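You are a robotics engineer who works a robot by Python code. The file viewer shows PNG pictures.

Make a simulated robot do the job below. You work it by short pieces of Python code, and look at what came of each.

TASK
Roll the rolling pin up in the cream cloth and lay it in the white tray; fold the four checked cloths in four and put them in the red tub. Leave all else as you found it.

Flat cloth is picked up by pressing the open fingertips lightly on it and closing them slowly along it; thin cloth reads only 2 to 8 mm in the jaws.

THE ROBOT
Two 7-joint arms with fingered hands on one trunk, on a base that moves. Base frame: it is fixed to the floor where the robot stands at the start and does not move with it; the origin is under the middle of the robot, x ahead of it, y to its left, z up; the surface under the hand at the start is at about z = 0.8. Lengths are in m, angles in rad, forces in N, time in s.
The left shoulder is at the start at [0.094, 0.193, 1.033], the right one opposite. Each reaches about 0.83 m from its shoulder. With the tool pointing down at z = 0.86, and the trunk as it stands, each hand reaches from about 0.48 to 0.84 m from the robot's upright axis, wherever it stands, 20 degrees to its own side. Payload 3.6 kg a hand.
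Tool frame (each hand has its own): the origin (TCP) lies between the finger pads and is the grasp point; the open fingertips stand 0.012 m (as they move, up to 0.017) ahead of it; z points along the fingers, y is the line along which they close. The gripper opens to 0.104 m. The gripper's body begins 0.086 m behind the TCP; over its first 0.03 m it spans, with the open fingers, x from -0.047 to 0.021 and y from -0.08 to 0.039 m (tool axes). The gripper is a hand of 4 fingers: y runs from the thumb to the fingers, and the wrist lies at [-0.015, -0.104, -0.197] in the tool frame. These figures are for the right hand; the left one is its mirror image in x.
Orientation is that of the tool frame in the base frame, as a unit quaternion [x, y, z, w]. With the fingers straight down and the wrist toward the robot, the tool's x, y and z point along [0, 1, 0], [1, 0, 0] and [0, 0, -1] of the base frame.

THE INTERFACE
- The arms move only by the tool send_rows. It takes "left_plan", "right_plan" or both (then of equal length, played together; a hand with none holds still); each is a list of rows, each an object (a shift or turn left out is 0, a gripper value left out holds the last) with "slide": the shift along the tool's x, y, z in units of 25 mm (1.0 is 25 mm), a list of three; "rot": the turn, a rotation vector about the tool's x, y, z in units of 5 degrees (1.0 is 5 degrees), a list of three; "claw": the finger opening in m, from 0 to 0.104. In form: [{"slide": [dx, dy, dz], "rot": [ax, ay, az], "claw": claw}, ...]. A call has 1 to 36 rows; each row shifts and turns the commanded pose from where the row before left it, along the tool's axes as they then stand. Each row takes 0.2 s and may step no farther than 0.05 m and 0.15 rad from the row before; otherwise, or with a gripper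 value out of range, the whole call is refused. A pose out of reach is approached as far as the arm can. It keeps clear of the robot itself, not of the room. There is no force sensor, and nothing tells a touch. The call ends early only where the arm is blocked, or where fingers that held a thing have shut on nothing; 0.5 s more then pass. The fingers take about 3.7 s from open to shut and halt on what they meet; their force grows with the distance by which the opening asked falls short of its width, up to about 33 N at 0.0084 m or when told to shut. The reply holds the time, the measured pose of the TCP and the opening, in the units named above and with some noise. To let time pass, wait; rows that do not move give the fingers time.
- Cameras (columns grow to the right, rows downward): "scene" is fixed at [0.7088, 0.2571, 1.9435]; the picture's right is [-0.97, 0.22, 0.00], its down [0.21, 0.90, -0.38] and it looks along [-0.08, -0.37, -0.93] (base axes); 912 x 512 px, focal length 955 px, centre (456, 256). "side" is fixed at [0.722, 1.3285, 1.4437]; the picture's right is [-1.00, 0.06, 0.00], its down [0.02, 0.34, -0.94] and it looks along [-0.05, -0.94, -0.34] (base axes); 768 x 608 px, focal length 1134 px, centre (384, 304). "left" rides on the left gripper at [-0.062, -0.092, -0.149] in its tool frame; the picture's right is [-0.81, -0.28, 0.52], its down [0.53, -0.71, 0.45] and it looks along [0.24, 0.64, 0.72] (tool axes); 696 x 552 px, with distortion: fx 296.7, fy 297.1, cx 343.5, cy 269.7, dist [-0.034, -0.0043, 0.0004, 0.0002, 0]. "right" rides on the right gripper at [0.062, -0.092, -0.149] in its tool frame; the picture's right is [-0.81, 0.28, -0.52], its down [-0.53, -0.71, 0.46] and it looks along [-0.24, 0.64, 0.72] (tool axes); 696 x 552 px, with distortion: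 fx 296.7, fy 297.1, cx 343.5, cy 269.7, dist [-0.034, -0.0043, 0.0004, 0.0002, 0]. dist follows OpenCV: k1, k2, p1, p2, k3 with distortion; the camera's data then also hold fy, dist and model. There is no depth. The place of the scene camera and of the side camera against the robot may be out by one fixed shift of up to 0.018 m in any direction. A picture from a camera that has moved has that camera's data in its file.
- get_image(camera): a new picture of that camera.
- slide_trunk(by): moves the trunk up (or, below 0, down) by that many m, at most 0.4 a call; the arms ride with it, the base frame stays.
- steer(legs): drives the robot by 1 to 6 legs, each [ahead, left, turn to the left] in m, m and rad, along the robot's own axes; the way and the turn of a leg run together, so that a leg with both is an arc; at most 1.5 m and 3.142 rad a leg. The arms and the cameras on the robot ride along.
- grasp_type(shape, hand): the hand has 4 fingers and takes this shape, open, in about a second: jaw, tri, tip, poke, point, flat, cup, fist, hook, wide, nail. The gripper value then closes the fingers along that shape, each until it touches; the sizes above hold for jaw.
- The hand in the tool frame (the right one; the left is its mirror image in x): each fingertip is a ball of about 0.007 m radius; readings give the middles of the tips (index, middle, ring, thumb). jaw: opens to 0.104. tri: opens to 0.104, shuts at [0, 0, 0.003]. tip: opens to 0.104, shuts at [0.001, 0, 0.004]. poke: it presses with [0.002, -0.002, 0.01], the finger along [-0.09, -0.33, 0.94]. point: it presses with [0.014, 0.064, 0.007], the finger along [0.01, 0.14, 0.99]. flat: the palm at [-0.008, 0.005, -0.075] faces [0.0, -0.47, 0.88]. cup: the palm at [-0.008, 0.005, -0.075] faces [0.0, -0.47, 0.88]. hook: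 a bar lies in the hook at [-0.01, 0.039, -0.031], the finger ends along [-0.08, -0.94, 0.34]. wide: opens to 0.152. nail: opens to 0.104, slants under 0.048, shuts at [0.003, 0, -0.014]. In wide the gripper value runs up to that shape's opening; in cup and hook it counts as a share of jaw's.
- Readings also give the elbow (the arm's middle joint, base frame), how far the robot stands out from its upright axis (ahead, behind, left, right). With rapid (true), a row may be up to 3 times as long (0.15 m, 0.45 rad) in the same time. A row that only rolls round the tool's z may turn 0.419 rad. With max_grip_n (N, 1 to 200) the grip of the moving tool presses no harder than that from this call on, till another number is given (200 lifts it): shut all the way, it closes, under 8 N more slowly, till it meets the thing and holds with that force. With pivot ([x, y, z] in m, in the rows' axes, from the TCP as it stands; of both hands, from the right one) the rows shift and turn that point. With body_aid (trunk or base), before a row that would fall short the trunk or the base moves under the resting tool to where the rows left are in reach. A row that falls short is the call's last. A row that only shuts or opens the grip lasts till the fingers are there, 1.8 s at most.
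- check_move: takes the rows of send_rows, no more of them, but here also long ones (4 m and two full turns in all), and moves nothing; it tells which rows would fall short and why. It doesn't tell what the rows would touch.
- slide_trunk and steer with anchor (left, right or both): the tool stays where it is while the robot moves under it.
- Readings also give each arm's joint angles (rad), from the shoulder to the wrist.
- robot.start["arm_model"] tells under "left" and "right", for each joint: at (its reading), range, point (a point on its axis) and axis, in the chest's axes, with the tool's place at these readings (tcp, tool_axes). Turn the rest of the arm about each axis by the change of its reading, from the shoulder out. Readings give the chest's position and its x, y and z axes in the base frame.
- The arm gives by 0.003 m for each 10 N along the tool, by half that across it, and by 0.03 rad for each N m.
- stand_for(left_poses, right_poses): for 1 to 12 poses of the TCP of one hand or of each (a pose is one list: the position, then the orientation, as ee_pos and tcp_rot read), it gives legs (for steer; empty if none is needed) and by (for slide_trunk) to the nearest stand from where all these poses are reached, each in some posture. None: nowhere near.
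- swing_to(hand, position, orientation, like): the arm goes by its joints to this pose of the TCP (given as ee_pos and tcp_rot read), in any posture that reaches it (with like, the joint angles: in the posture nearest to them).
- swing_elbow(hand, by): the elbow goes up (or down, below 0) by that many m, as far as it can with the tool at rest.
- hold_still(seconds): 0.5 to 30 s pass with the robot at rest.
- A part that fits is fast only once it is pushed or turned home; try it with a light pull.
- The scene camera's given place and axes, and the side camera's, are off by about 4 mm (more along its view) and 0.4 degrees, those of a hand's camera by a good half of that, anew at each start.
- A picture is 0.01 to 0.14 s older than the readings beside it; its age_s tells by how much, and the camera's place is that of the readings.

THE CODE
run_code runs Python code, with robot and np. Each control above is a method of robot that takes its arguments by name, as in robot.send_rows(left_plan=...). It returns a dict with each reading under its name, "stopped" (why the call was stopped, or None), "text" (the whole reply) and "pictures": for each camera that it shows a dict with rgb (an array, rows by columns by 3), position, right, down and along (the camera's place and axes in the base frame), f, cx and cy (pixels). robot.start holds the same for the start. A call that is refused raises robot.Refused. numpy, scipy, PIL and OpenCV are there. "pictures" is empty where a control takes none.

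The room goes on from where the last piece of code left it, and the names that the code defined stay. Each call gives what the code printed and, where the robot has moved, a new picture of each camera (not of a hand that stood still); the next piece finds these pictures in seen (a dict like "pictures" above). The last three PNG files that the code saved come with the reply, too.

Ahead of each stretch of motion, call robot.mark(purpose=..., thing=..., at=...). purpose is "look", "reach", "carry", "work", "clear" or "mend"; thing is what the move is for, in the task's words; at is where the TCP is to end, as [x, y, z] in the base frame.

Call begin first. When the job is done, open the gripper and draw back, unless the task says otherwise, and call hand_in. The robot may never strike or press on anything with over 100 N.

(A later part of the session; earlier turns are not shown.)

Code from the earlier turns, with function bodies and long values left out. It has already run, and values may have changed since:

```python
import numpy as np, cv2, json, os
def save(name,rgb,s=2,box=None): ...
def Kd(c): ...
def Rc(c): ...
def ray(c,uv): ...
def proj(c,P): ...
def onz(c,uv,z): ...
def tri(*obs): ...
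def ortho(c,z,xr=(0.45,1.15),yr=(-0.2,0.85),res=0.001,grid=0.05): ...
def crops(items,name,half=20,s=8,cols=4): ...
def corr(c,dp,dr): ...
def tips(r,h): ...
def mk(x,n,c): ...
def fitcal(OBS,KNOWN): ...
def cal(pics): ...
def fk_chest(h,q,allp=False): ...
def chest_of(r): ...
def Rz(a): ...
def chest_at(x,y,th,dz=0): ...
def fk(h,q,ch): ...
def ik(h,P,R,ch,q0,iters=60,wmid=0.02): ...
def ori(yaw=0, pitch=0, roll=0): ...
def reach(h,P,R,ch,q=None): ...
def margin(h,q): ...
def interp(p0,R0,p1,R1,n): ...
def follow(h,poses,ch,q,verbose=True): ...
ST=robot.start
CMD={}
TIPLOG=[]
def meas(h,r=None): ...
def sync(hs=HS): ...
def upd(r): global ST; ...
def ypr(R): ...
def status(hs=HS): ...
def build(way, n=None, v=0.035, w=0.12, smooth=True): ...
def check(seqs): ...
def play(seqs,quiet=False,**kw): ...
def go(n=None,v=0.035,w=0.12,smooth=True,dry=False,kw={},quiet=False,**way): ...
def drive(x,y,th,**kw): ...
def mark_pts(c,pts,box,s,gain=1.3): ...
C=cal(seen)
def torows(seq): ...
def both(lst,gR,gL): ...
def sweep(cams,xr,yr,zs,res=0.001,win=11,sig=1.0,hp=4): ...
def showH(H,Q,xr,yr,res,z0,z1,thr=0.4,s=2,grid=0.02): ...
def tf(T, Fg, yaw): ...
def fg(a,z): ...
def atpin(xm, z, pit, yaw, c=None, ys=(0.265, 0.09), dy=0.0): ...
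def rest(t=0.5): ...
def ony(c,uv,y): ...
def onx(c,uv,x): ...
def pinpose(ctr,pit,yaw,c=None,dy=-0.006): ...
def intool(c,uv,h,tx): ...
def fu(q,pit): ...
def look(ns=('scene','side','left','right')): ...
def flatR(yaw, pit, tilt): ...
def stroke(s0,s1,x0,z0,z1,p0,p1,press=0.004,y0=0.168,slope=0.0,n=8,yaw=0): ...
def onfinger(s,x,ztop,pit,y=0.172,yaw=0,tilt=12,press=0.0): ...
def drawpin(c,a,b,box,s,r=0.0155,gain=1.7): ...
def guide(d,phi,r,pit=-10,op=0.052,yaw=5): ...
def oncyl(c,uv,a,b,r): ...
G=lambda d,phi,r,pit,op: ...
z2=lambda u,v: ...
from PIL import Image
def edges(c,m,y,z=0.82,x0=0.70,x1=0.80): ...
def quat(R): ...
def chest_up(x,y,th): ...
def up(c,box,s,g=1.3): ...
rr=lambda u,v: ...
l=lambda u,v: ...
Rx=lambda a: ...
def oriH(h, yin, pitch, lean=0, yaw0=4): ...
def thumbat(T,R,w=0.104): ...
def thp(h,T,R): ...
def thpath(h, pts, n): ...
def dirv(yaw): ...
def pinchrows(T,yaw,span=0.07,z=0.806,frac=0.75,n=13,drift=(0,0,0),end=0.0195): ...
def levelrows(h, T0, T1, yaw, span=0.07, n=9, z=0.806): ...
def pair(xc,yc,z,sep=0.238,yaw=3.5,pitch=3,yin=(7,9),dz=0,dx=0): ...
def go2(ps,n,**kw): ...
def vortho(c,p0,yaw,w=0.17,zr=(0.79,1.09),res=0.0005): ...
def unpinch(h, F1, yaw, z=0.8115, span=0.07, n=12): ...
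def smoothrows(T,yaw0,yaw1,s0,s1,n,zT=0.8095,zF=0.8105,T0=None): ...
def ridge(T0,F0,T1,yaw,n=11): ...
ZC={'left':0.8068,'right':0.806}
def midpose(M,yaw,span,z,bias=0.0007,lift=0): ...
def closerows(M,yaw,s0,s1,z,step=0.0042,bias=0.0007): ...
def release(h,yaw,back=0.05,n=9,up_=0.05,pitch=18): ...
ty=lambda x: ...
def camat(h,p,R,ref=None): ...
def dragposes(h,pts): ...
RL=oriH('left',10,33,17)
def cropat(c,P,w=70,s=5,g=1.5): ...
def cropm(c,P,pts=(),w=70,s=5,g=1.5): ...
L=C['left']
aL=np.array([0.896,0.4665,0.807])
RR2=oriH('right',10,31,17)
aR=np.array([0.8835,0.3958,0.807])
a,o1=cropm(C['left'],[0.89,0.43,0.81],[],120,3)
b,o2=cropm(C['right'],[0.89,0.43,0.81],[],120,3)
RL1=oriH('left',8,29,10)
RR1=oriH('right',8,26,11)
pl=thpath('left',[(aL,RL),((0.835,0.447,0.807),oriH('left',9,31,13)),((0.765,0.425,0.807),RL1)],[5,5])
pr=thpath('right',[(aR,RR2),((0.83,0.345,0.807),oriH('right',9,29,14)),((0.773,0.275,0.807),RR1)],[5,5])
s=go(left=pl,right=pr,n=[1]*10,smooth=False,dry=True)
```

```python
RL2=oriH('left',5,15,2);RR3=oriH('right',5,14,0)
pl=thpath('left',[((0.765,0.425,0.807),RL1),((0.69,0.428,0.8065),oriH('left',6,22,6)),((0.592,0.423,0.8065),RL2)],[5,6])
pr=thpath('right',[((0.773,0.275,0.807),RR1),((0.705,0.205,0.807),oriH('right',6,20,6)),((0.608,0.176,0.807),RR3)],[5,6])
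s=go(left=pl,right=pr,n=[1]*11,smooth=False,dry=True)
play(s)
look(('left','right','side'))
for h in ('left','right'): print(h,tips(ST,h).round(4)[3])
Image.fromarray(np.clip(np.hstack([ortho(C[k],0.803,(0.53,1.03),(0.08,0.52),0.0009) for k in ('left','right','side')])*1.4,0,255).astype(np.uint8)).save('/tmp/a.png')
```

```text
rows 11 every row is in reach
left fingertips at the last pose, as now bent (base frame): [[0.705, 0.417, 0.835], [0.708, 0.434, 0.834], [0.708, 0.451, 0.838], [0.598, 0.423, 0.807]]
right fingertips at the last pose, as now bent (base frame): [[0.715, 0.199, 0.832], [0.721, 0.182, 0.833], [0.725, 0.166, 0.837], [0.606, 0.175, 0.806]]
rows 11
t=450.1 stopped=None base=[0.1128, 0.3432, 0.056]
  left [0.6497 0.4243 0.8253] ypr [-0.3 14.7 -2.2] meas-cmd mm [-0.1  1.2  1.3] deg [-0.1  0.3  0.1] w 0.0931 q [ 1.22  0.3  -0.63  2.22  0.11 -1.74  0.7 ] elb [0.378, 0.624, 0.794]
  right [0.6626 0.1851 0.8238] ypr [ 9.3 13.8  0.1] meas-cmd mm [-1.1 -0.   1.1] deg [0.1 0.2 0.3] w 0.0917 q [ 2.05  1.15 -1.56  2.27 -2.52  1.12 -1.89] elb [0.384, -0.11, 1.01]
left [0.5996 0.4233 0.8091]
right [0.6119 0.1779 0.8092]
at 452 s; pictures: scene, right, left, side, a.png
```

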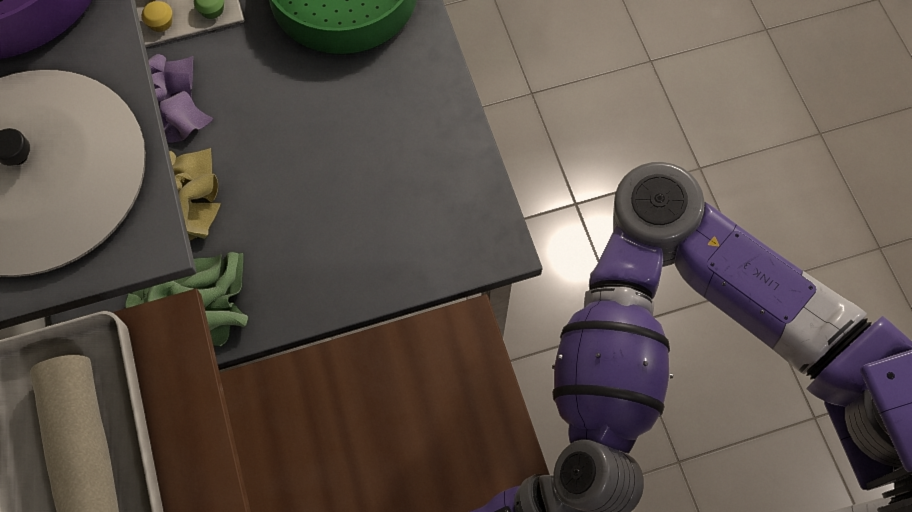

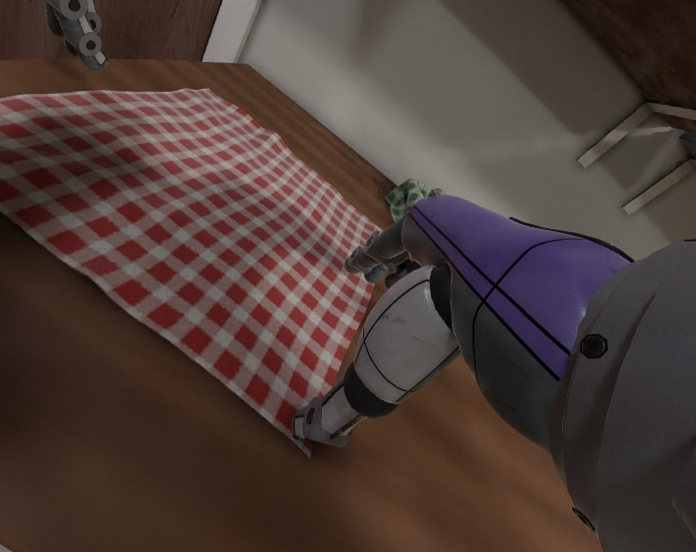

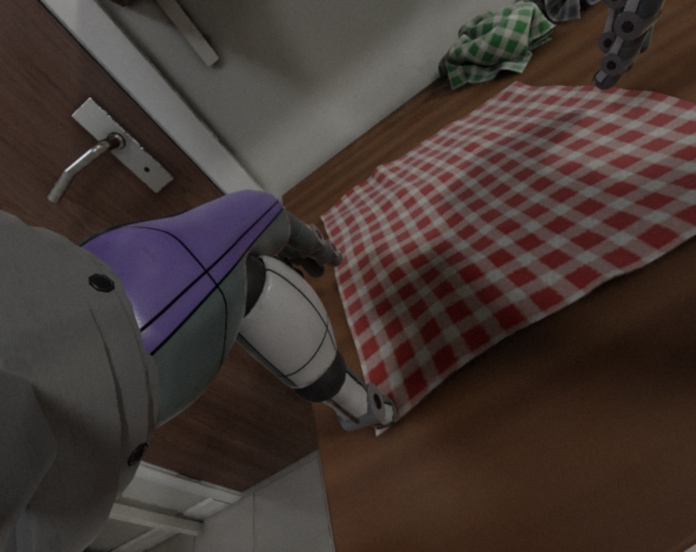

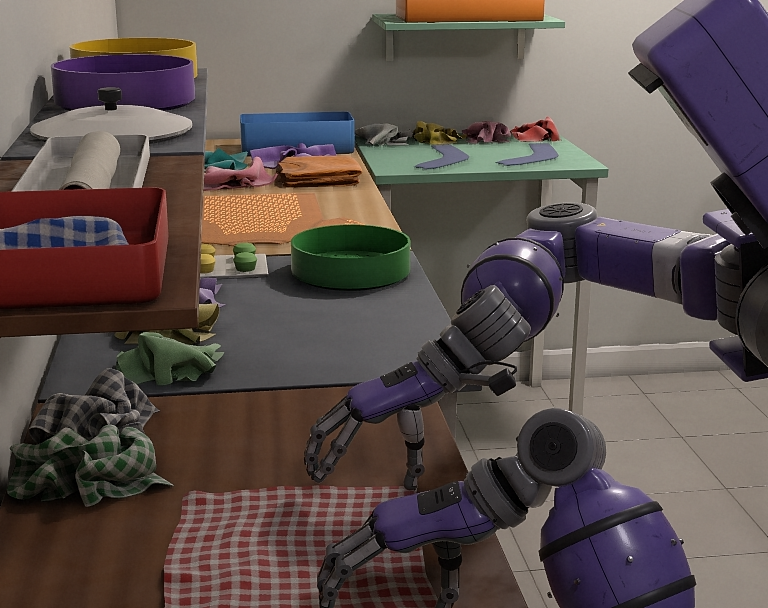

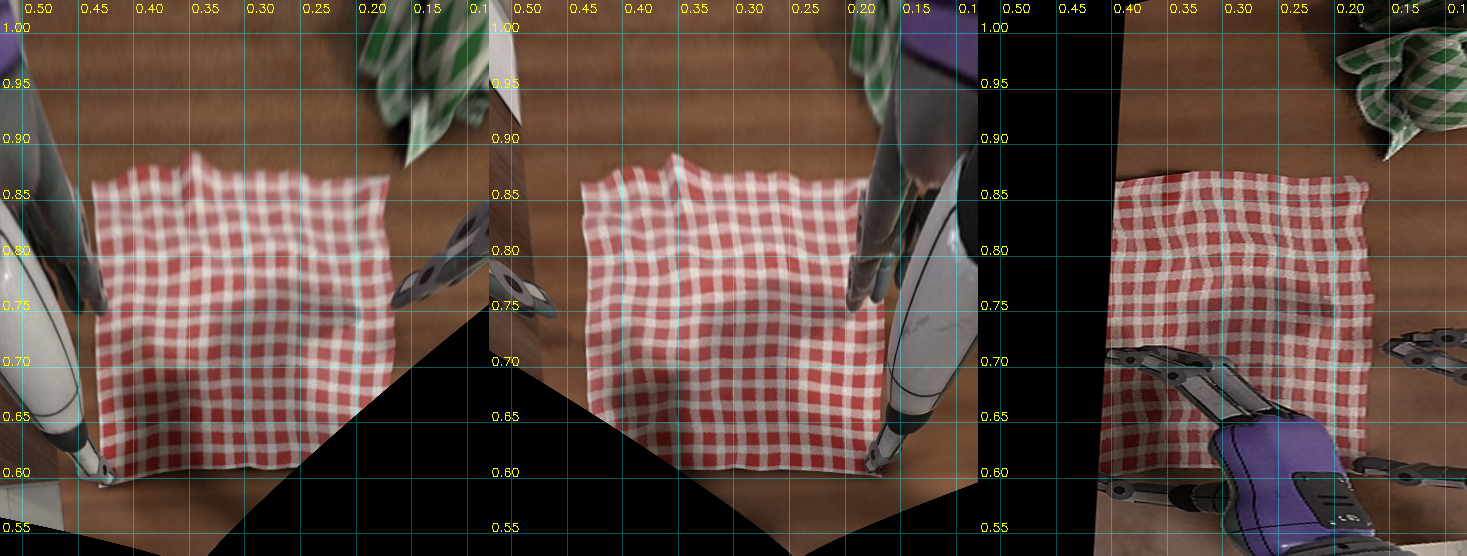

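```python
L=C['left'];R_=C['right'];S=C['side']
print('BL',tri((L,(321,216)),(R_,(209,89))),'BR',tri((L,(517,81)),(S,(184,492))),'FL',onz(L,(378,435),0.803),'FR',onz(R_,(310,458),0.803))
ML=np.array([0.7295,0.398]);MR=np.array([0.735,0.201]);YL,YR=-3.5,6.5
pL=midpose(ML,YL,0.09,ZC['left']);pR=midpose(MR,YR,0.09,ZC['right'])
ch=chest_of(ST);qL0=np.array(ST['left_joint angles']);qR0=np.array(ST['right_joint angles'])
lay=[pair(0.70,0.30,0.945,0.197,1.5,2,(5,5)),pair(0.672,0.30,0.925,0.197,1.5,0,(5,5)),pair(0.70,0.30,0.90,0.197,1.5,-2,(5,5)),pair(0.735,0.30,0.868,0.197,1.5,-4,(5,5)),pair(0.775,0.30,0.825,0.197,1.5,-8,(5,5))]
follow('left',[pL[:2]]+[p[0] for p in lay],ch,qL0);follow('right',[pR[:2]]+[p[1] for p in lay],ch,qR0)
upL=(CMD['left'][0]+[0.004,0,0.026],CMD['left'][1],0.104);upR=(CMD['right'][0]+[0.004,0,0.026],CMD['right'][1],0.104)
s=go(left=[upL,midpose(ML,YL,0.09,ZC['left'],lift=0.022),pL]+[p[0] for p in lay],right=[upR,midpose(MR,YR,0.09,ZC['right'],lift=0.022),pR]+[p[1] for p in lay],n=[2,5,3,4,3,3,3,3],dry=True)
```

```text
BL (array([0.8665, 0.4369, 0.8017]), array([0.0006, 0.0006])) BR (array([0.872 , 0.1674, 0.8007]), array([0.0003, 0.0003])) FL [0.5909 0.4299 0.803 ] FR [0.6005 0.1654 0.803 ]
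  left [0.729 0.398 0.81 ] err=0.000 worst=0.000 q=[ 1.8   0.4  -1.11  1.67  0.66 -1.5   0.94] min margin 0.50@6 elbow=[0.47 0.65 0.93]
  left [0.697 0.398 0.945] err=0.000 worst=0.000 q=[ 2.31  0.49 -1.37  1.78  1.09 -1.52  1.14] min margin 0.49@6 elbow=[0.47 0.68 1.07]
  left [0.669 0.398 0.925] err=0.000 worst=0.000 q=[ 2.35  0.53 -1.45  1.88  1.14 -1.5   1.23] min margin 0.51@6 elbow=[0.47 0.69 1.08]
  left [0.697 0.398 0.9  ] err=0.000 worst=0.000 q=[ 2.29  0.49 -1.47  1.75  1.12 -1.44  1.15] min margin 0.56@6 elbow=[0.47 0.68 1.06]
  left [0.732 0.398 0.868] err=0.000 worst=0.000 q=[ 2.21  0.43 -1.45  1.57  1.08 -1.39  1.04] min margin 0.62@6 elbow=[0.48 0.66 1.04]
  left [0.772 0.398 0.825] err=0.000 worst=0.000 q=[ 2.12  0.31 -1.43  1.27  1.08 -1.32  0.86] min margin 0.69@6 elbow=[0.49 0.62 1.01]
  right [0.735 0.201 0.809] err=0.000 worst=0.000 q=[ 2.15  0.87 -1.6   1.82 -2.18  1.13 -2.11] min margin 0.69@5 elbow=[ 0.45 -0.05  1.02]
  right [0.703 0.202 0.945] err=0.000 worst=0.000 q=[ 2.36  0.91 -1.42  1.92 -1.94  1.4  -2.17] min margin 0.60@4 elbow=[ 0.44 -0.06  1.07]
  right [0.675 0.202 0.925] err=0.000 worst=0.000 q=[ 2.32  0.95 -1.42  2.02 -1.95  1.42 -2.12] min margin 0.49@4 elbow=[ 0.43 -0.07  1.06]
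  right [0.703 0.202 0.9  ] err=0.000 worst=0.000 q=[ 2.29  0.9  -1.47  1.89 -1.96  1.36 -2.17] min margin 0.62@4 elbow=[ 0.44 -0.06  1.06]
  right [0.738 0.202 0.868] err=0.000 worst=0.000 q=[ 2.27  0.82 -1.54  1.72 -1.95  1.27 -2.25] min margin 0.70@1 elbow=[ 0.46 -0.04  1.05]
  right [0.778 0.202 0.825] err=0.000 worst=0.000 q=[ 2.24  0.7  -1.62  1.45 -1.88  1.16 -2.38] min margin 0.63@7 elbow=[ 0.48 -0.01  1.04]
rows 26 every row is in reach
left fingertips at the last pose, as now bent (base frame): [[0.828, 0.39, 0.813], [0.831, 0.407, 0.812], [0.833, 0.423, 0.816], [0.719, 0.401, 0.829]]
right fingertips at the last pose, as now bent (base frame): [[0.831, 0.214, 0.813], [0.835, 0.196, 0.812], [0.839, 0.18, 0.816], [0.723, 0.196, 0.83]]
at 454 s; pictures: scene, side
```

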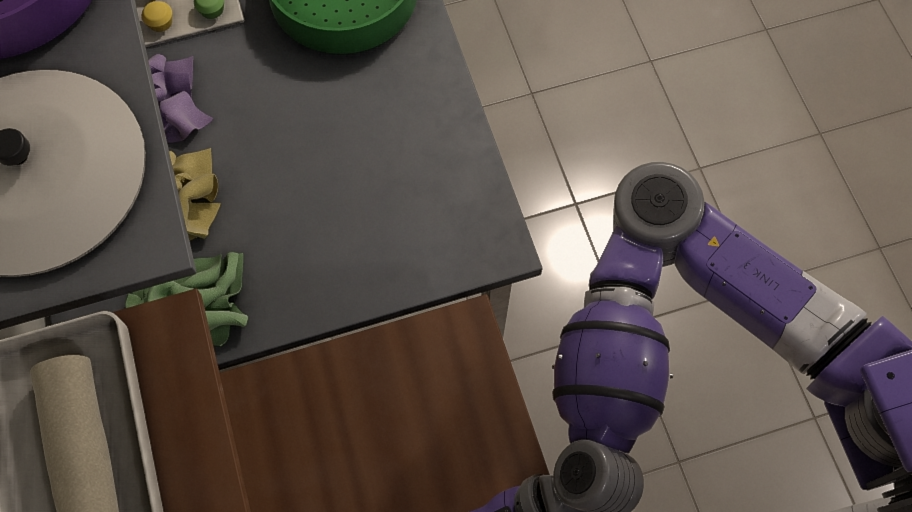

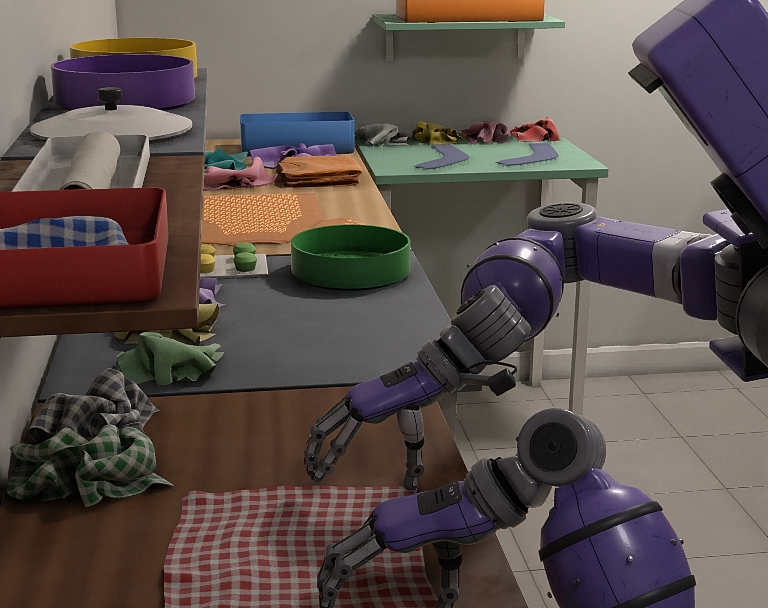

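```python
ML=np.array([0.732,0.398]);MR=np.array([0.737,0.201])
robot.mark(purpose='reach',thing='red checked cloth',at=[0.732,0.398,0.81])
pL=midpose(ML,YL,0.09,ZC['left']);pR=midpose(MR,YR,0.09,ZC['right'])
go(left=[upL,midpose(ML,YL,0.09,ZC['left'],lift=0.02),pL],right=[upR,midpose(MR,YR,0.09,ZC['right'],lift=0.02),pR],n=[2,6,3])
for h in ('left','right'): print(h,tips(ST,h).round(4).tolist())
cl=closerows(ML,YL,0.09,0.0195,ZC['left']);cr=closerows(MR,YR,0.09,0.0195,ZC['right'])
go(left=cl,right=cr,n=[1]*len(cl),smooth=False)
for h in ('left','right'): print(h,tips(ST,h).round(4).tolist())
look(('left','right','side'))
a,o1=cropm(C['left'],CMD['left'][0],[],120,3);b,o2=cropm(C['right'],CMD['right'][0],[],120,3)
Image.fromarray(np.hstack([a,b])).save('/tmp/a.png')
```

```text
rows 11
t=458.1 stopped=None base=[0.1129, 0.3432, 0.056]
  left [0.7321 0.3983 0.8133] ypr [-3.7  1.1  0.2] meas-cmd mm [0.2 0.3 3. ] deg [ 0.2 -0.1 -0.1] w 0.0752 q [ 1.58  0.24 -0.78  1.66  0.42 -1.65  0.7 ] elb [0.453, 0.607, 0.87]
  right [0.7367 0.2015 0.8126] ypr [6.9 1.1 0. ] meas-cmd mm [-0.2  0.5  3.1] deg [0.  0.  0.4] w 0.0728 q [ 2.15  0.87 -1.57  1.81 -2.17  1.13 -2.13] elb [0.451, -0.053, 1.02]
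left [[0.7764, 0.3893, 0.8103], [0.7777, 0.4062, 0.8099], [0.7791, 0.4231, 0.8144], [0.6866, 0.4008, 0.8094]]
right [[0.7803, 0.2136, 0.8091], [0.7818, 0.1961, 0.8092], [0.7852, 0.1794, 0.8137], [0.6937, 0.1965, 0.8092]]
rows 17
t=463.4 stopped=None base=[0.1129, 0.3432, 0.056]
  left [0.732  0.398  0.8119] ypr [-3.7  3.7 -0.3] meas-cmd mm [ 0.2 -0.   1.6] deg [-0.3 -0.2 -0.2] w 0.0066 q [ 1.56  0.26 -0.78  1.7   0.4  -1.62  0.71] elb [0.448, 0.612, 0.864]
  right [0.7369 0.2016 0.8123] ypr [ 6.7  3.6 -0.2] meas-cmd mm [0.1 0.6 2.8] deg [-0.2 -0.1  0.2] w 0.0073 q [ 2.13  0.88 -1.58  1.85 -2.24  1.12 -2.08] elb [0.448, -0.056, 1.017]
left [[0.7421, 0.3838, 0.8102], [0.7382, 0.4083, 0.812], [0.7421, 0.4248, 0.8114], [0.7409, 0.3958, 0.817]]
right [[0.7434, 0.2088, 0.8095], [0.7457, 0.1911, 0.8097], [0.7454, 0.1746, 0.8119], [0.7309, 0.2013, 0.8108]]
at 464 s; pictures: scene, right, left, side, a.png
```

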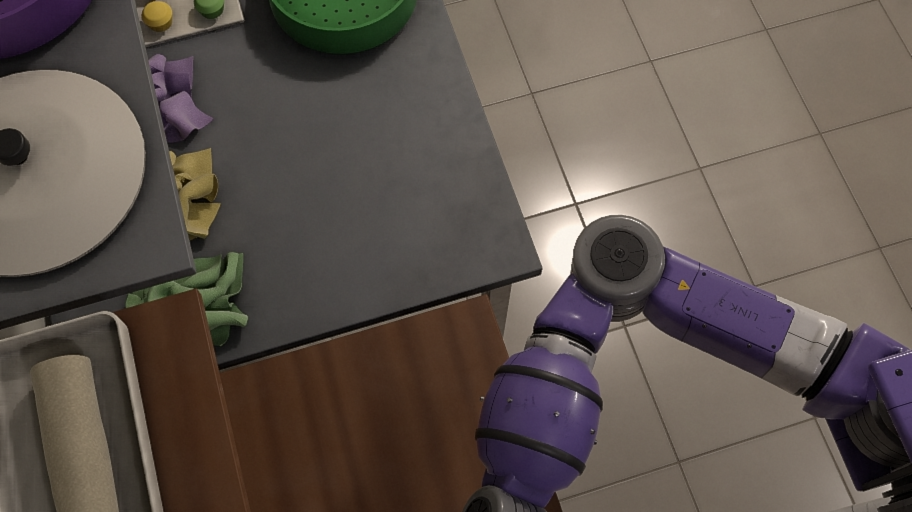

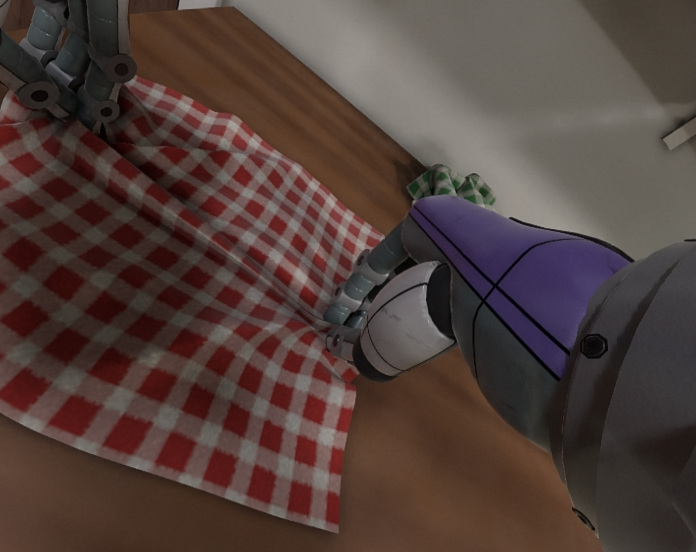

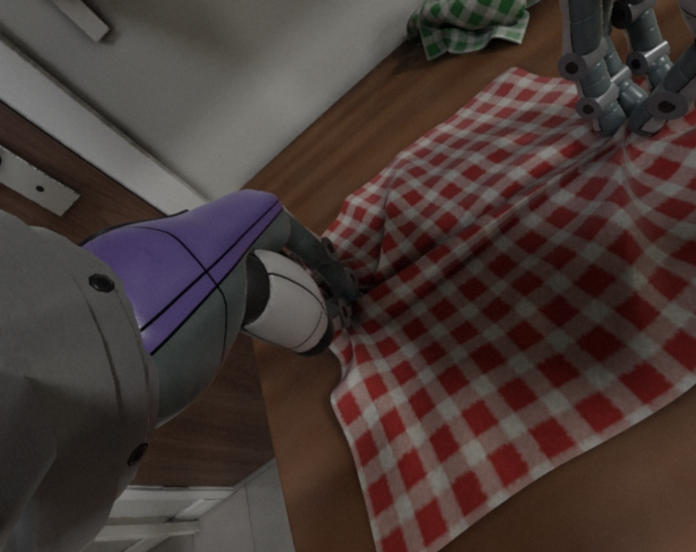

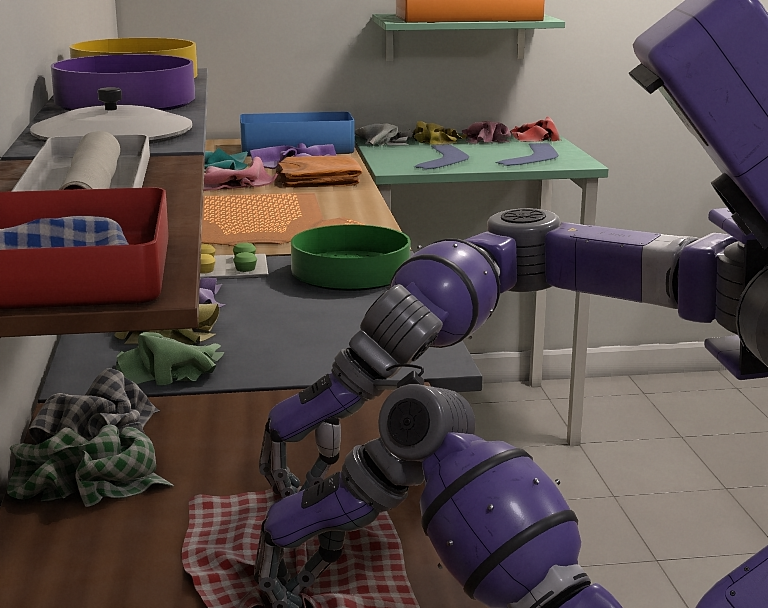

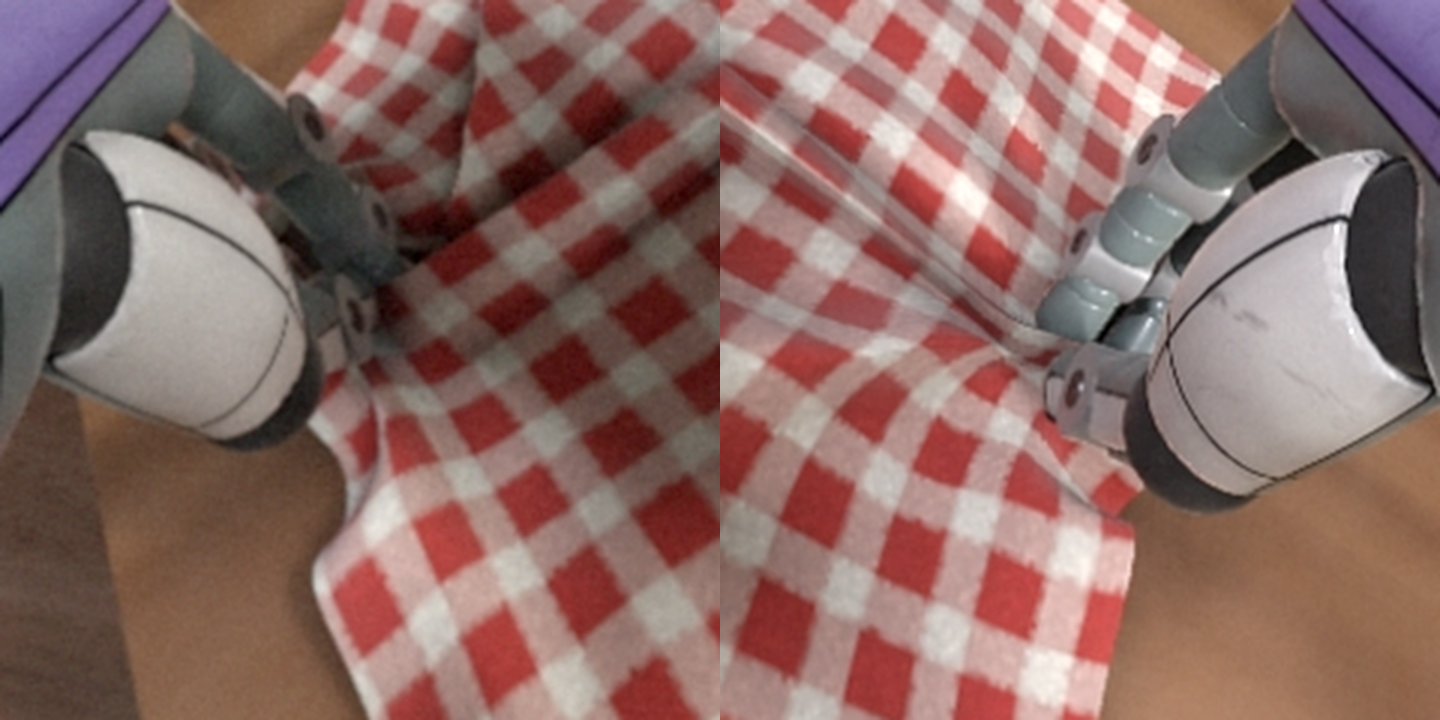

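```python
L=C['left'];R_=C['right'];S=C['side']
Image.fromarray(np.clip(np.hstack([ortho(C[k],0.804,(0.58,0.90),(0.12,0.48),0.0005) for k in ('left','right')])*1.5,0,255).astype(np.uint8)).save('/tmp/a.png')
save('/tmp/b.png',np.hstack([up(R_,(0,40,180,200),4,2.2),up(L,(516,40,696,200),4,2.0)]),1)
save('/tmp/c.png',up(S,(170,450,440,608),4.5,1.5),1)
```

```text
at 464 s; pictures: a.png, b.png, c.png
```

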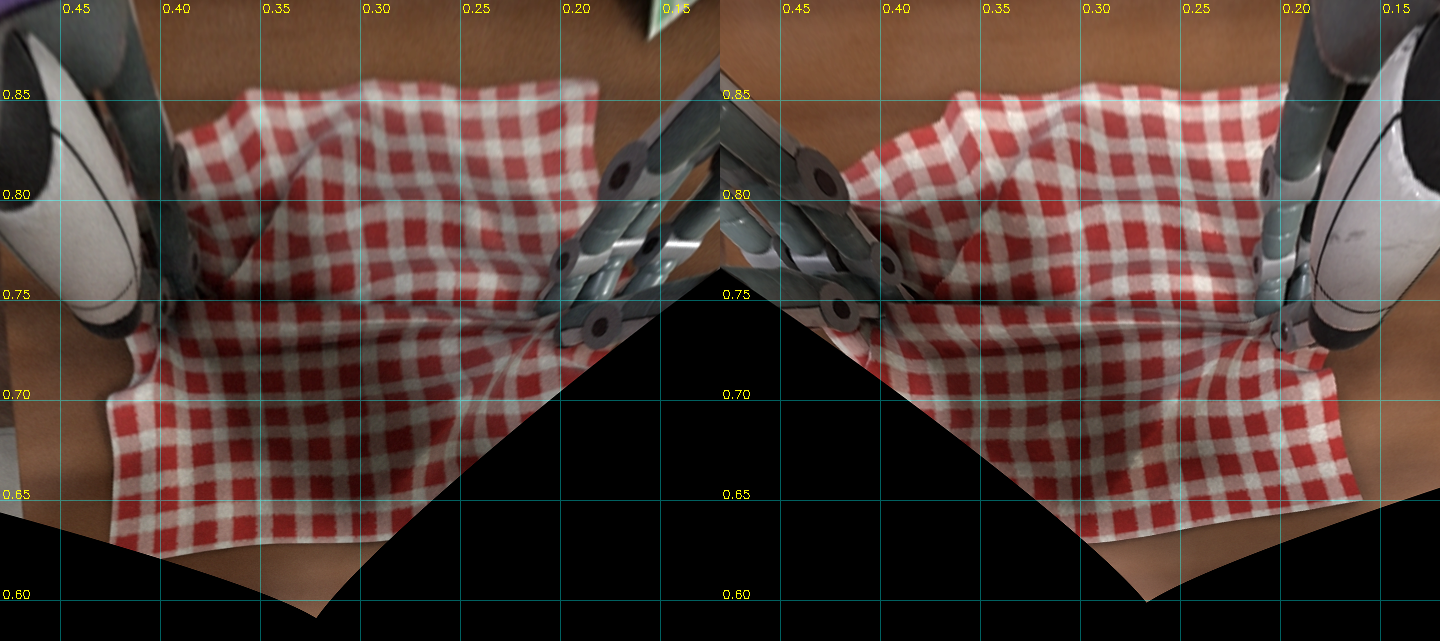

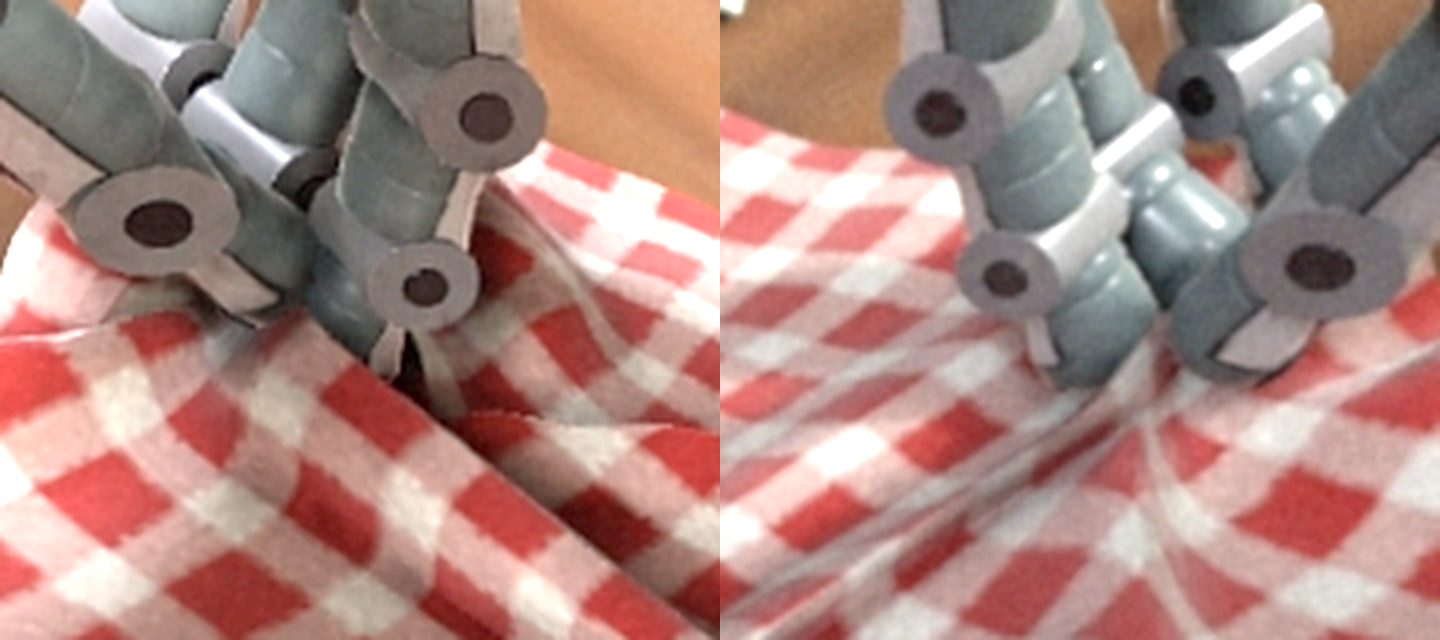

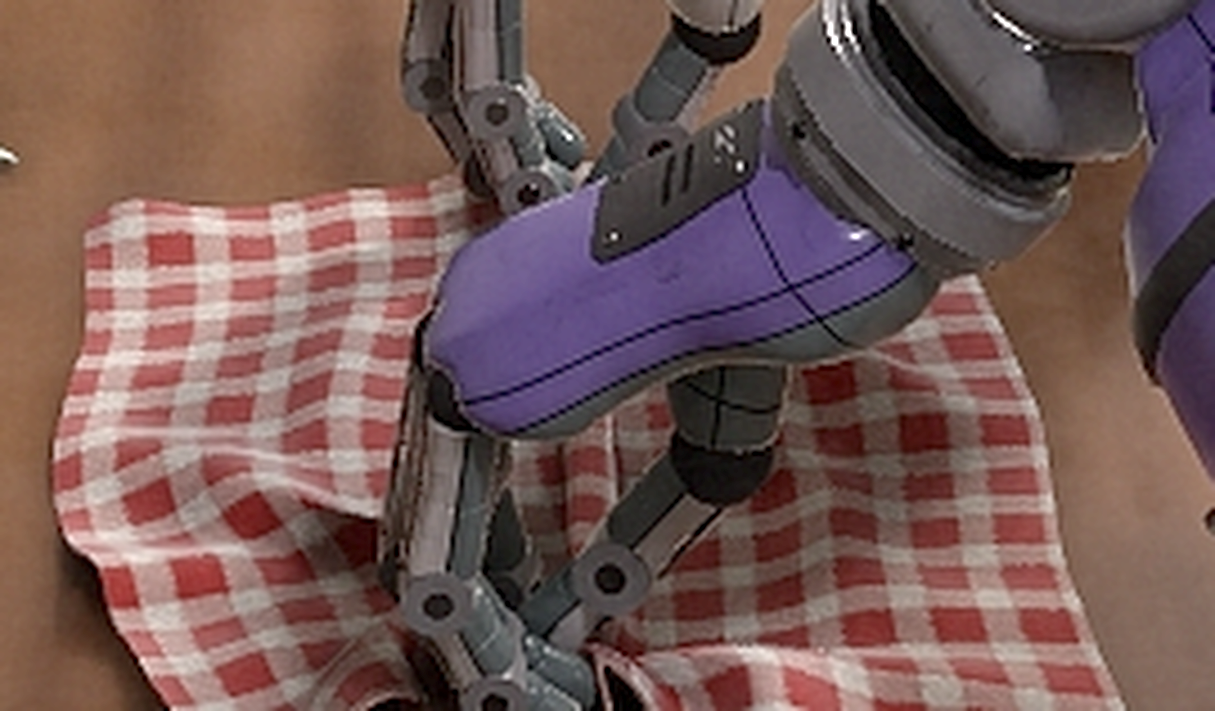

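```python
for h in ('left','right'):
    D=sorted([(w,t) for hh,sh,w,t in TIPLOG if hh==h and sh=='jaw'],key=lambda x:x[0])
    last=None
    print(h)
    for w,t in D:
        key=np.round(t[[0,1,3]][:,1:],4).ravel()
        if last is not None and np.abs(key-last).max()<0.0006: continue
        last=key
        if w>0.012 and w<0.099: print('  w %.4f idx y %.4f z %.4f | mid y %.4f z %.4f | th y %.4f z %.4f'%(w,*key))
```

```text
left
  w 0.0161 idx y 0.0147 z 0.0044 | mid y 0.0150 z 0.0048 | th y -0.0161 z 0.0031
  w 0.0169 idx y 0.0147 z 0.0044 | mid y 0.0150 z 0.0048 | th y -0.0169 z 0.0027
  w 0.0174 idx y 0.0147 z 0.0044 | mid y 0.0150 z 0.0048 | th y -0.0148 z 0.0017
  w 0.0176 idx y 0.0122 z 0.0027 | mid y 0.0153 z 0.0025 | th y -0.0113 z 0.0007
  w 0.0231 idx y 0.0163 z 0.0053 | mid y 0.0171 z 0.0039 | th y -0.0265 z 0.0035
  w 0.0233 idx y 0.0177 z 0.0043 | mid y 0.0180 z 0.0041 | th y -0.0280 z 0.0038
  w 0.0238 idx y 0.0177 z 0.0043 | mid y 0.0180 z 0.0041 | th y -0.0276 z 0.0028
  w 0.0238 idx y 0.0147 z 0.0022 | mid y 0.0203 z 0.0020 | th y -0.0081 z 0.0001
  w 0.0242 idx y 0.0167 z 0.0047 | mid y 0.0180 z 0.0041 | th y -0.0287 z 0.0038
  w 0.0268 idx y 0.0214 z 0.0033 | mid y 0.0209 z 0.0039 | th y -0.0213 z 0.0031
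  w 0.0345 idx y 0.0270 z 0.0055 | mid y 0.0258 z 0.0045 | th y -0.0237 z 0.0035
  w 0.0392 idx y 0.0287 z 0.0040 | mid y 0.0246 z 0.0039 | th y -0.0273 z 0.0030
  w 0.0484 idx y 0.0326 z 0.0038 | mid y 0.0321 z 0.0041 | th y -0.0329 z 0.0037
  w 0.0493 idx y 0.0317 z 0.0040 | mid y 0.0320 z 0.0039 | th y -0.0319 z 0.0019
  w 0.0506 idx y 0.0332 z 0.0037 | mid y 0.0331 z 0.0049 | th y -0.0351 z 0.0035
  w 0.0530 idx y 0.0372 z 0.0036 | mid y 0.0317 z 0.0040 | th y -0.0330 z 0.0030
  w 0.0550 idx y 0.0342 z 0.0038 | mid y 0.0346 z 0.0042 | th y -0.0350 z 0.0028
  w 0.0552 idx y 0.0342 z 0.0040 | mid y 0.0347 z 0.0044 | th y -0.0362 z 0.0038
  w 0.0598 idx y 0.0358 z 0.0043 | mid y 0.0355 z 0.0035 | th y -0.0378 z 0.0034
  w 0.0671 idx y 0.0420 z 0.0040 | mid y 0.0414 z 0.0043 | th y -0.0426 z 0.0023
  w 0.0675 idx y 0.0425 z 0.0040 | mid y 0.0419 z 0.0041 | th y -0.0433 z 0.0032
  w 0.0715 idx y 0.0409 z 0.0050 | mid y 0.0419 z 0.0041 | th y -0.0397 z 0.0048
  w 0.0717 idx y 0.0421 z 0.0044 | mid y 0.0406 z 0.0045 | th y -0.0437 z 0.0031
  w 0.0719 idx y 0.0405 z 0.0038 | mid y 0.0413 z 0.0038 | th y -0.0426 z 0.0025
  w 0.0726 idx y 0.0443 z 0.0033 | mid y 0.0441 z 0.0036 | th y -0.0445 z 0.0031
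  w 0.0726 idx y 0.0438 z 0.0039 | mid y 0.0429 z 0.0038 | th y -0.0439 z 0.0034
  w 0.0726 idx y 0.0405 z 0.0038 | mid y 0.0413 z 0.0038 | th y -0.0426 z 0.0025
  w 0.0752 idx y 0.0447 z 0.0039 | mid y 0.0449 z 0.0043 | th y -0.0456 z 0.0030
  w 0.0851 idx y 0.0488 z 0.0038 | mid y 0.0505 z 0.0049 | th y -0.0516 z 0.0036
  w 0.0926 idx y 0.0577 z 0.0035 | mid y 0.0590 z 0.0041 | th y -0.0541 z 0.0011
  w 0.0931 idx y 0.0577 z 0.0035 | mid y 0.0590 z 0.0041 | th y -0.0526 z 0.0030
  w 0.0939 idx y 0.0585 z 0.0035 | mid y 0.0590 z 0.0039 | th y -0.0497 z 0.0028
  w 0.0939 idx y 0.0585 z 0.0035 | mid y 0.0590 z 0.0039 | th y -0.0528 z 0.0016
  w 0.0946 idx y 0.0585 z 0.0035 | mid y 0.0590 z 0.0039 | th y -0.0510 z 0.0026
  w 0.0964 idx y 0.0585 z 0.0035 | mid y 0.0590 z 0.0039 | th y -0.0592 z 0.0009
  w 0.0975 idx y 0.0572 z 0.0032 | mid y 0.0580 z 0.0044 | th y -0.0572 z 0.0025
  w 0.0979 idx y 0.0585 z 0.0035 | mid y 0.0590 z 0.0039 | th y -0.0597 z 0.0011
right
  w 0.0121 idx y 0.0131 z 0.0045 | mid y 0.0127 z 0.0039 | th y -0.0156 z 0.0034
  w 0.0132 idx y 0.0131 z 0.0045 | mid y 0.0145 z 0.0037 | th y -0.0156 z 0.0034
  w 0.0134 idx y 0.0131 z 0.0045 | mid y 0.0127 z 0.0039 | th y -0.0156 z 0.0034
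  w 0.0185 idx y 0.0058 z 0.0013 | mid y 0.0084 z 0.0011 | th y -0.0091 z -0.0009
  w 0.0191 idx y 0.0121 z 0.0019 | mid y 0.0145 z 0.0024 | th y -0.0029 z -0.0007
  w 0.0249 idx y 0.0158 z 0.0033 | mid y 0.0155 z 0.0044 | th y -0.0296 z 0.0034
  w 0.0253 idx y 0.0178 z 0.0036 | mid y 0.0177 z 0.0042 | th y -0.0242 z 0.0026
  w 0.0275 idx y 0.0215 z 0.0036 | mid y 0.0223 z 0.0036 | th y -0.0200 z 0.0029
  w 0.0282 idx y 0.0210 z 0.0043 | mid y 0.0210 z 0.0039 | th y -0.0223 z 0.0016
  w 0.0284 idx y 0.0213 z 0.0041 | mid y 0.0214 z 0.0035 | th y -0.0224 z 0.0031
  w 0.0286 idx y 0.0211 z 0.0040 | mid y 0.0205 z 0.0039 | th y -0.0212 z 0.0031
  w 0.0299 idx y 0.0210 z 0.0029 | mid y 0.0242 z 0.0038 | th y -0.0132 z 0.0012
  w 0.0308 idx y 0.0211 z 0.0043 | mid y 0.0216 z 0.0037 | th y -0.0224 z 0.0028
  w 0.0310 idx y 0.0234 z 0.0037 | mid y 0.0228 z 0.0031 | th y -0.0211 z 0.0028
  w 0.0310 idx y 0.0234 z 0.0037 | mid y 0.0228 z 0.0022 | th y -0.0223 z 0.0029
  w 0.0310 idx y 0.0234 z 0.0037 | mid y 0.0228 z 0.0022 | th y -0.0216 z 0.0032
  w 0.0312 idx y 0.0234 z 0.0037 | mid y 0.0228 z 0.0031 | th y -0.0221 z 0.0026
  w 0.0317 idx y 0.0234 z 0.0037 | mid y 0.0228 z 0.0031 | th y -0.0214 z 0.0030
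  w 0.0387 idx y 0.0270 z 0.0035 | mid y 0.0268 z 0.0043 | th y -0.0266 z 0.0029
  w 0.0436 idx y 0.0324 z 0.0050 | mid y 0.0305 z 0.0044 | th y -0.0325 z 0.0018
  w 0.0471 idx y 0.0316 z 0.0046 | mid y 0.0315 z 0.0039 | th y -0.0318 z 0.0033
  w 0.0473 idx y 0.0317 z 0.0038 | mid y 0.0310 z 0.0039 | th y -0.0320 z 0.0028
  w 0.0484 idx y 0.0318 z 0.0036 | mid y 0.0310 z 0.0043 | th y -0.0336 z 0.0037
  w 0.0491 idx y 0.0324 z 0.0034 | mid y 0.0326 z 0.0036 | th y -0.0333 z 0.0030
  w 0.0517 idx y 0.0325 z 0.0039 | mid y 0.0328 z 0.0041 | th y -0.0341 z 0.0026
  w 0.0521 idx y 0.0334 z 0.0044 | mid y 0.0327 z 0.0034 | th y -0.0343 z 0.0032
  w 0.0530 idx y 0.0339 z 0.0044 | mid y 0.0334 z 0.0038 | th y -0.0354 z 0.0037
  w 0.0537 idx y 0.0349 z 0.0038 | mid y 0.0358 z 0.0036 | th y -0.0340 z 0.0034
  w 0.0557 idx y 0.0338 z 0.0041 | mid y 0.0345 z 0.0040 | th y -0.0361 z 0.0033
  w 0.0574 idx y 0.0358 z 0.0041 | mid y 0.0369 z 0.0042 | th y -0.0368 z 0.0034
  w 0.0581 idx y 0.0350 z 0.0042 | mid y 0.0351 z 0.0037 | th y -0.0371 z 0.0032
  w 0.0596 idx y 0.0361 z 0.0044 | mid y 0.0370 z 0.0040 | th y -0.0384 z 0.0030
  w 0.0627 idx y 0.0380 z 0.0039 | mid y 0.0378 z 0.0039 | th y -0.0392 z 0.0040
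  w 0.0634 idx y 0.0403 z 0.0037 | mid y 0.0392 z 0.0038 | th y -0.0400 z 0.0044
  w 0.0649 idx y 0.0380 z 0.0039 | mid y 0.0378 z 0.0039 | th y -0.0416 z 0.0025
  w 0.0656 idx y 0.0403 z 0.0037 | mid y 0.0395 z 0.0042 | th y -0.0405 z 0.0041
  w 0.0697 idx y 0.0402 z 0.0040 | mid y 0.0438 z 0.0034 | th y -0.0415 z 0.0037
  w 0.0728 idx y 0.0447 z 0.0043 | mid y 0.0441 z 0.0042 | th y -0.0433 z 0.0026
  w 0.0739 idx y 0.0440 z 0.0041 | mid y 0.0444 z 0.0041 | th y -0.0447 z 0.0029
  w 0.0854 idx y 0.0482 z 0.0039 | mid y 0.0490 z 0.0042 | th y -0.0496 z 0.0030
  w 0.0906 idx y 0.0577 z 0.0032 | mid y 0.0592 z 0.0044 | th y -0.0524 z 0.0018
  w 0.0917 idx y 0.0550 z 0.0039 | mid y 0.0580 z 0.0043 | th y -0.0532 z 0.0020
  w 0.0926 idx y 0.0577 z 0.0032 | mid y 0.0592 z 0.0044 | th y -0.0526 z 0.0030
  w 0.0942 idx y 0.0577 z 0.0032 | mid y 0.0592 z 0.0044 | th y -0.0605 z 0.0010
  w 0.0968 idx y 0.0577 z 0.0032 | mid y 0.0592 z 0.0044 | th y -0.0586 z 0.0016
  w 0.0977 idx y 0.0537 z 0.0037 | mid y 0.0580 z 0.0043 | th y -0.0590 z 0.0024
  w 0.0983 idx y 0.0537 z 0.0037 | mid y 0.0580 z 0.0043 | th y -0.0586 z 0.0012
at 464 s; pictures: none, as the robot has not moved
```

```python
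robot.mark(purpose='mend',thing='red checked cloth',at=[0.732,0.398,0.81])
Cr1={k:dict(v) for k,v in C.items()}
cl=closerows(ML,YL,0.0195,0.09,ZC['left']+0.0008,step=0.005);cr=closerows(MR,YR,0.0195,0.09,ZC['right']+0.0008,step=0.005)
go(left=cl,right=cr,n=[1]*len(cl),smooth=False)
for h in ('left','right'): print(h,tips(ST,h).round(4).tolist())
look(('left','right','side'))
def both(xr=(0.56,0.90),yr=(0.12,0.48),z=0.803,res=0.0005,g=1.5,name='/tmp/a.png',ks=('left','right')):
    Image.fromarray(np.clip(np.hstack([ortho(C[k],z,xr,yr,res) for k in ks])*g,0,255).astype(np.uint8)).save(name)
both()
```

```text
rows 14
t=467.2 stopped=None base=[0.1128, 0.3432, 0.056]
  left [0.7321 0.3985 0.8129] ypr [-3.6  1.   0. ] meas-cmd mm [0.2 0.5 1.8] deg [ 0.   0.1 -0.1] w 0.0757 q [ 1.58  0.24 -0.78  1.66  0.43 -1.65  0.69] elb [0.453, 0.607, 0.87]
  right [0.7359 0.2015 0.8122] ypr [6.8 1.3 0.1] meas-cmd mm [-1.   0.5  1.9] deg [ 0.1 -0.2  0.3] w 0.077 q [ 2.14  0.87 -1.57  1.82 -2.17  1.13 -2.12] elb [0.451, -0.054, 1.019]
left [[0.7735, 0.3903, 0.8098], [0.7759, 0.4074, 0.8093], [0.776, 0.4237, 0.8128], [0.6846, 0.4003, 0.8093]]
right [[0.7791, 0.2126, 0.8091], [0.7805, 0.1957, 0.8096], [0.7831, 0.1787, 0.8114], [0.6879, 0.1961, 0.808]]
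at 468 s; pictures: scene, right, left, side, a.png
```

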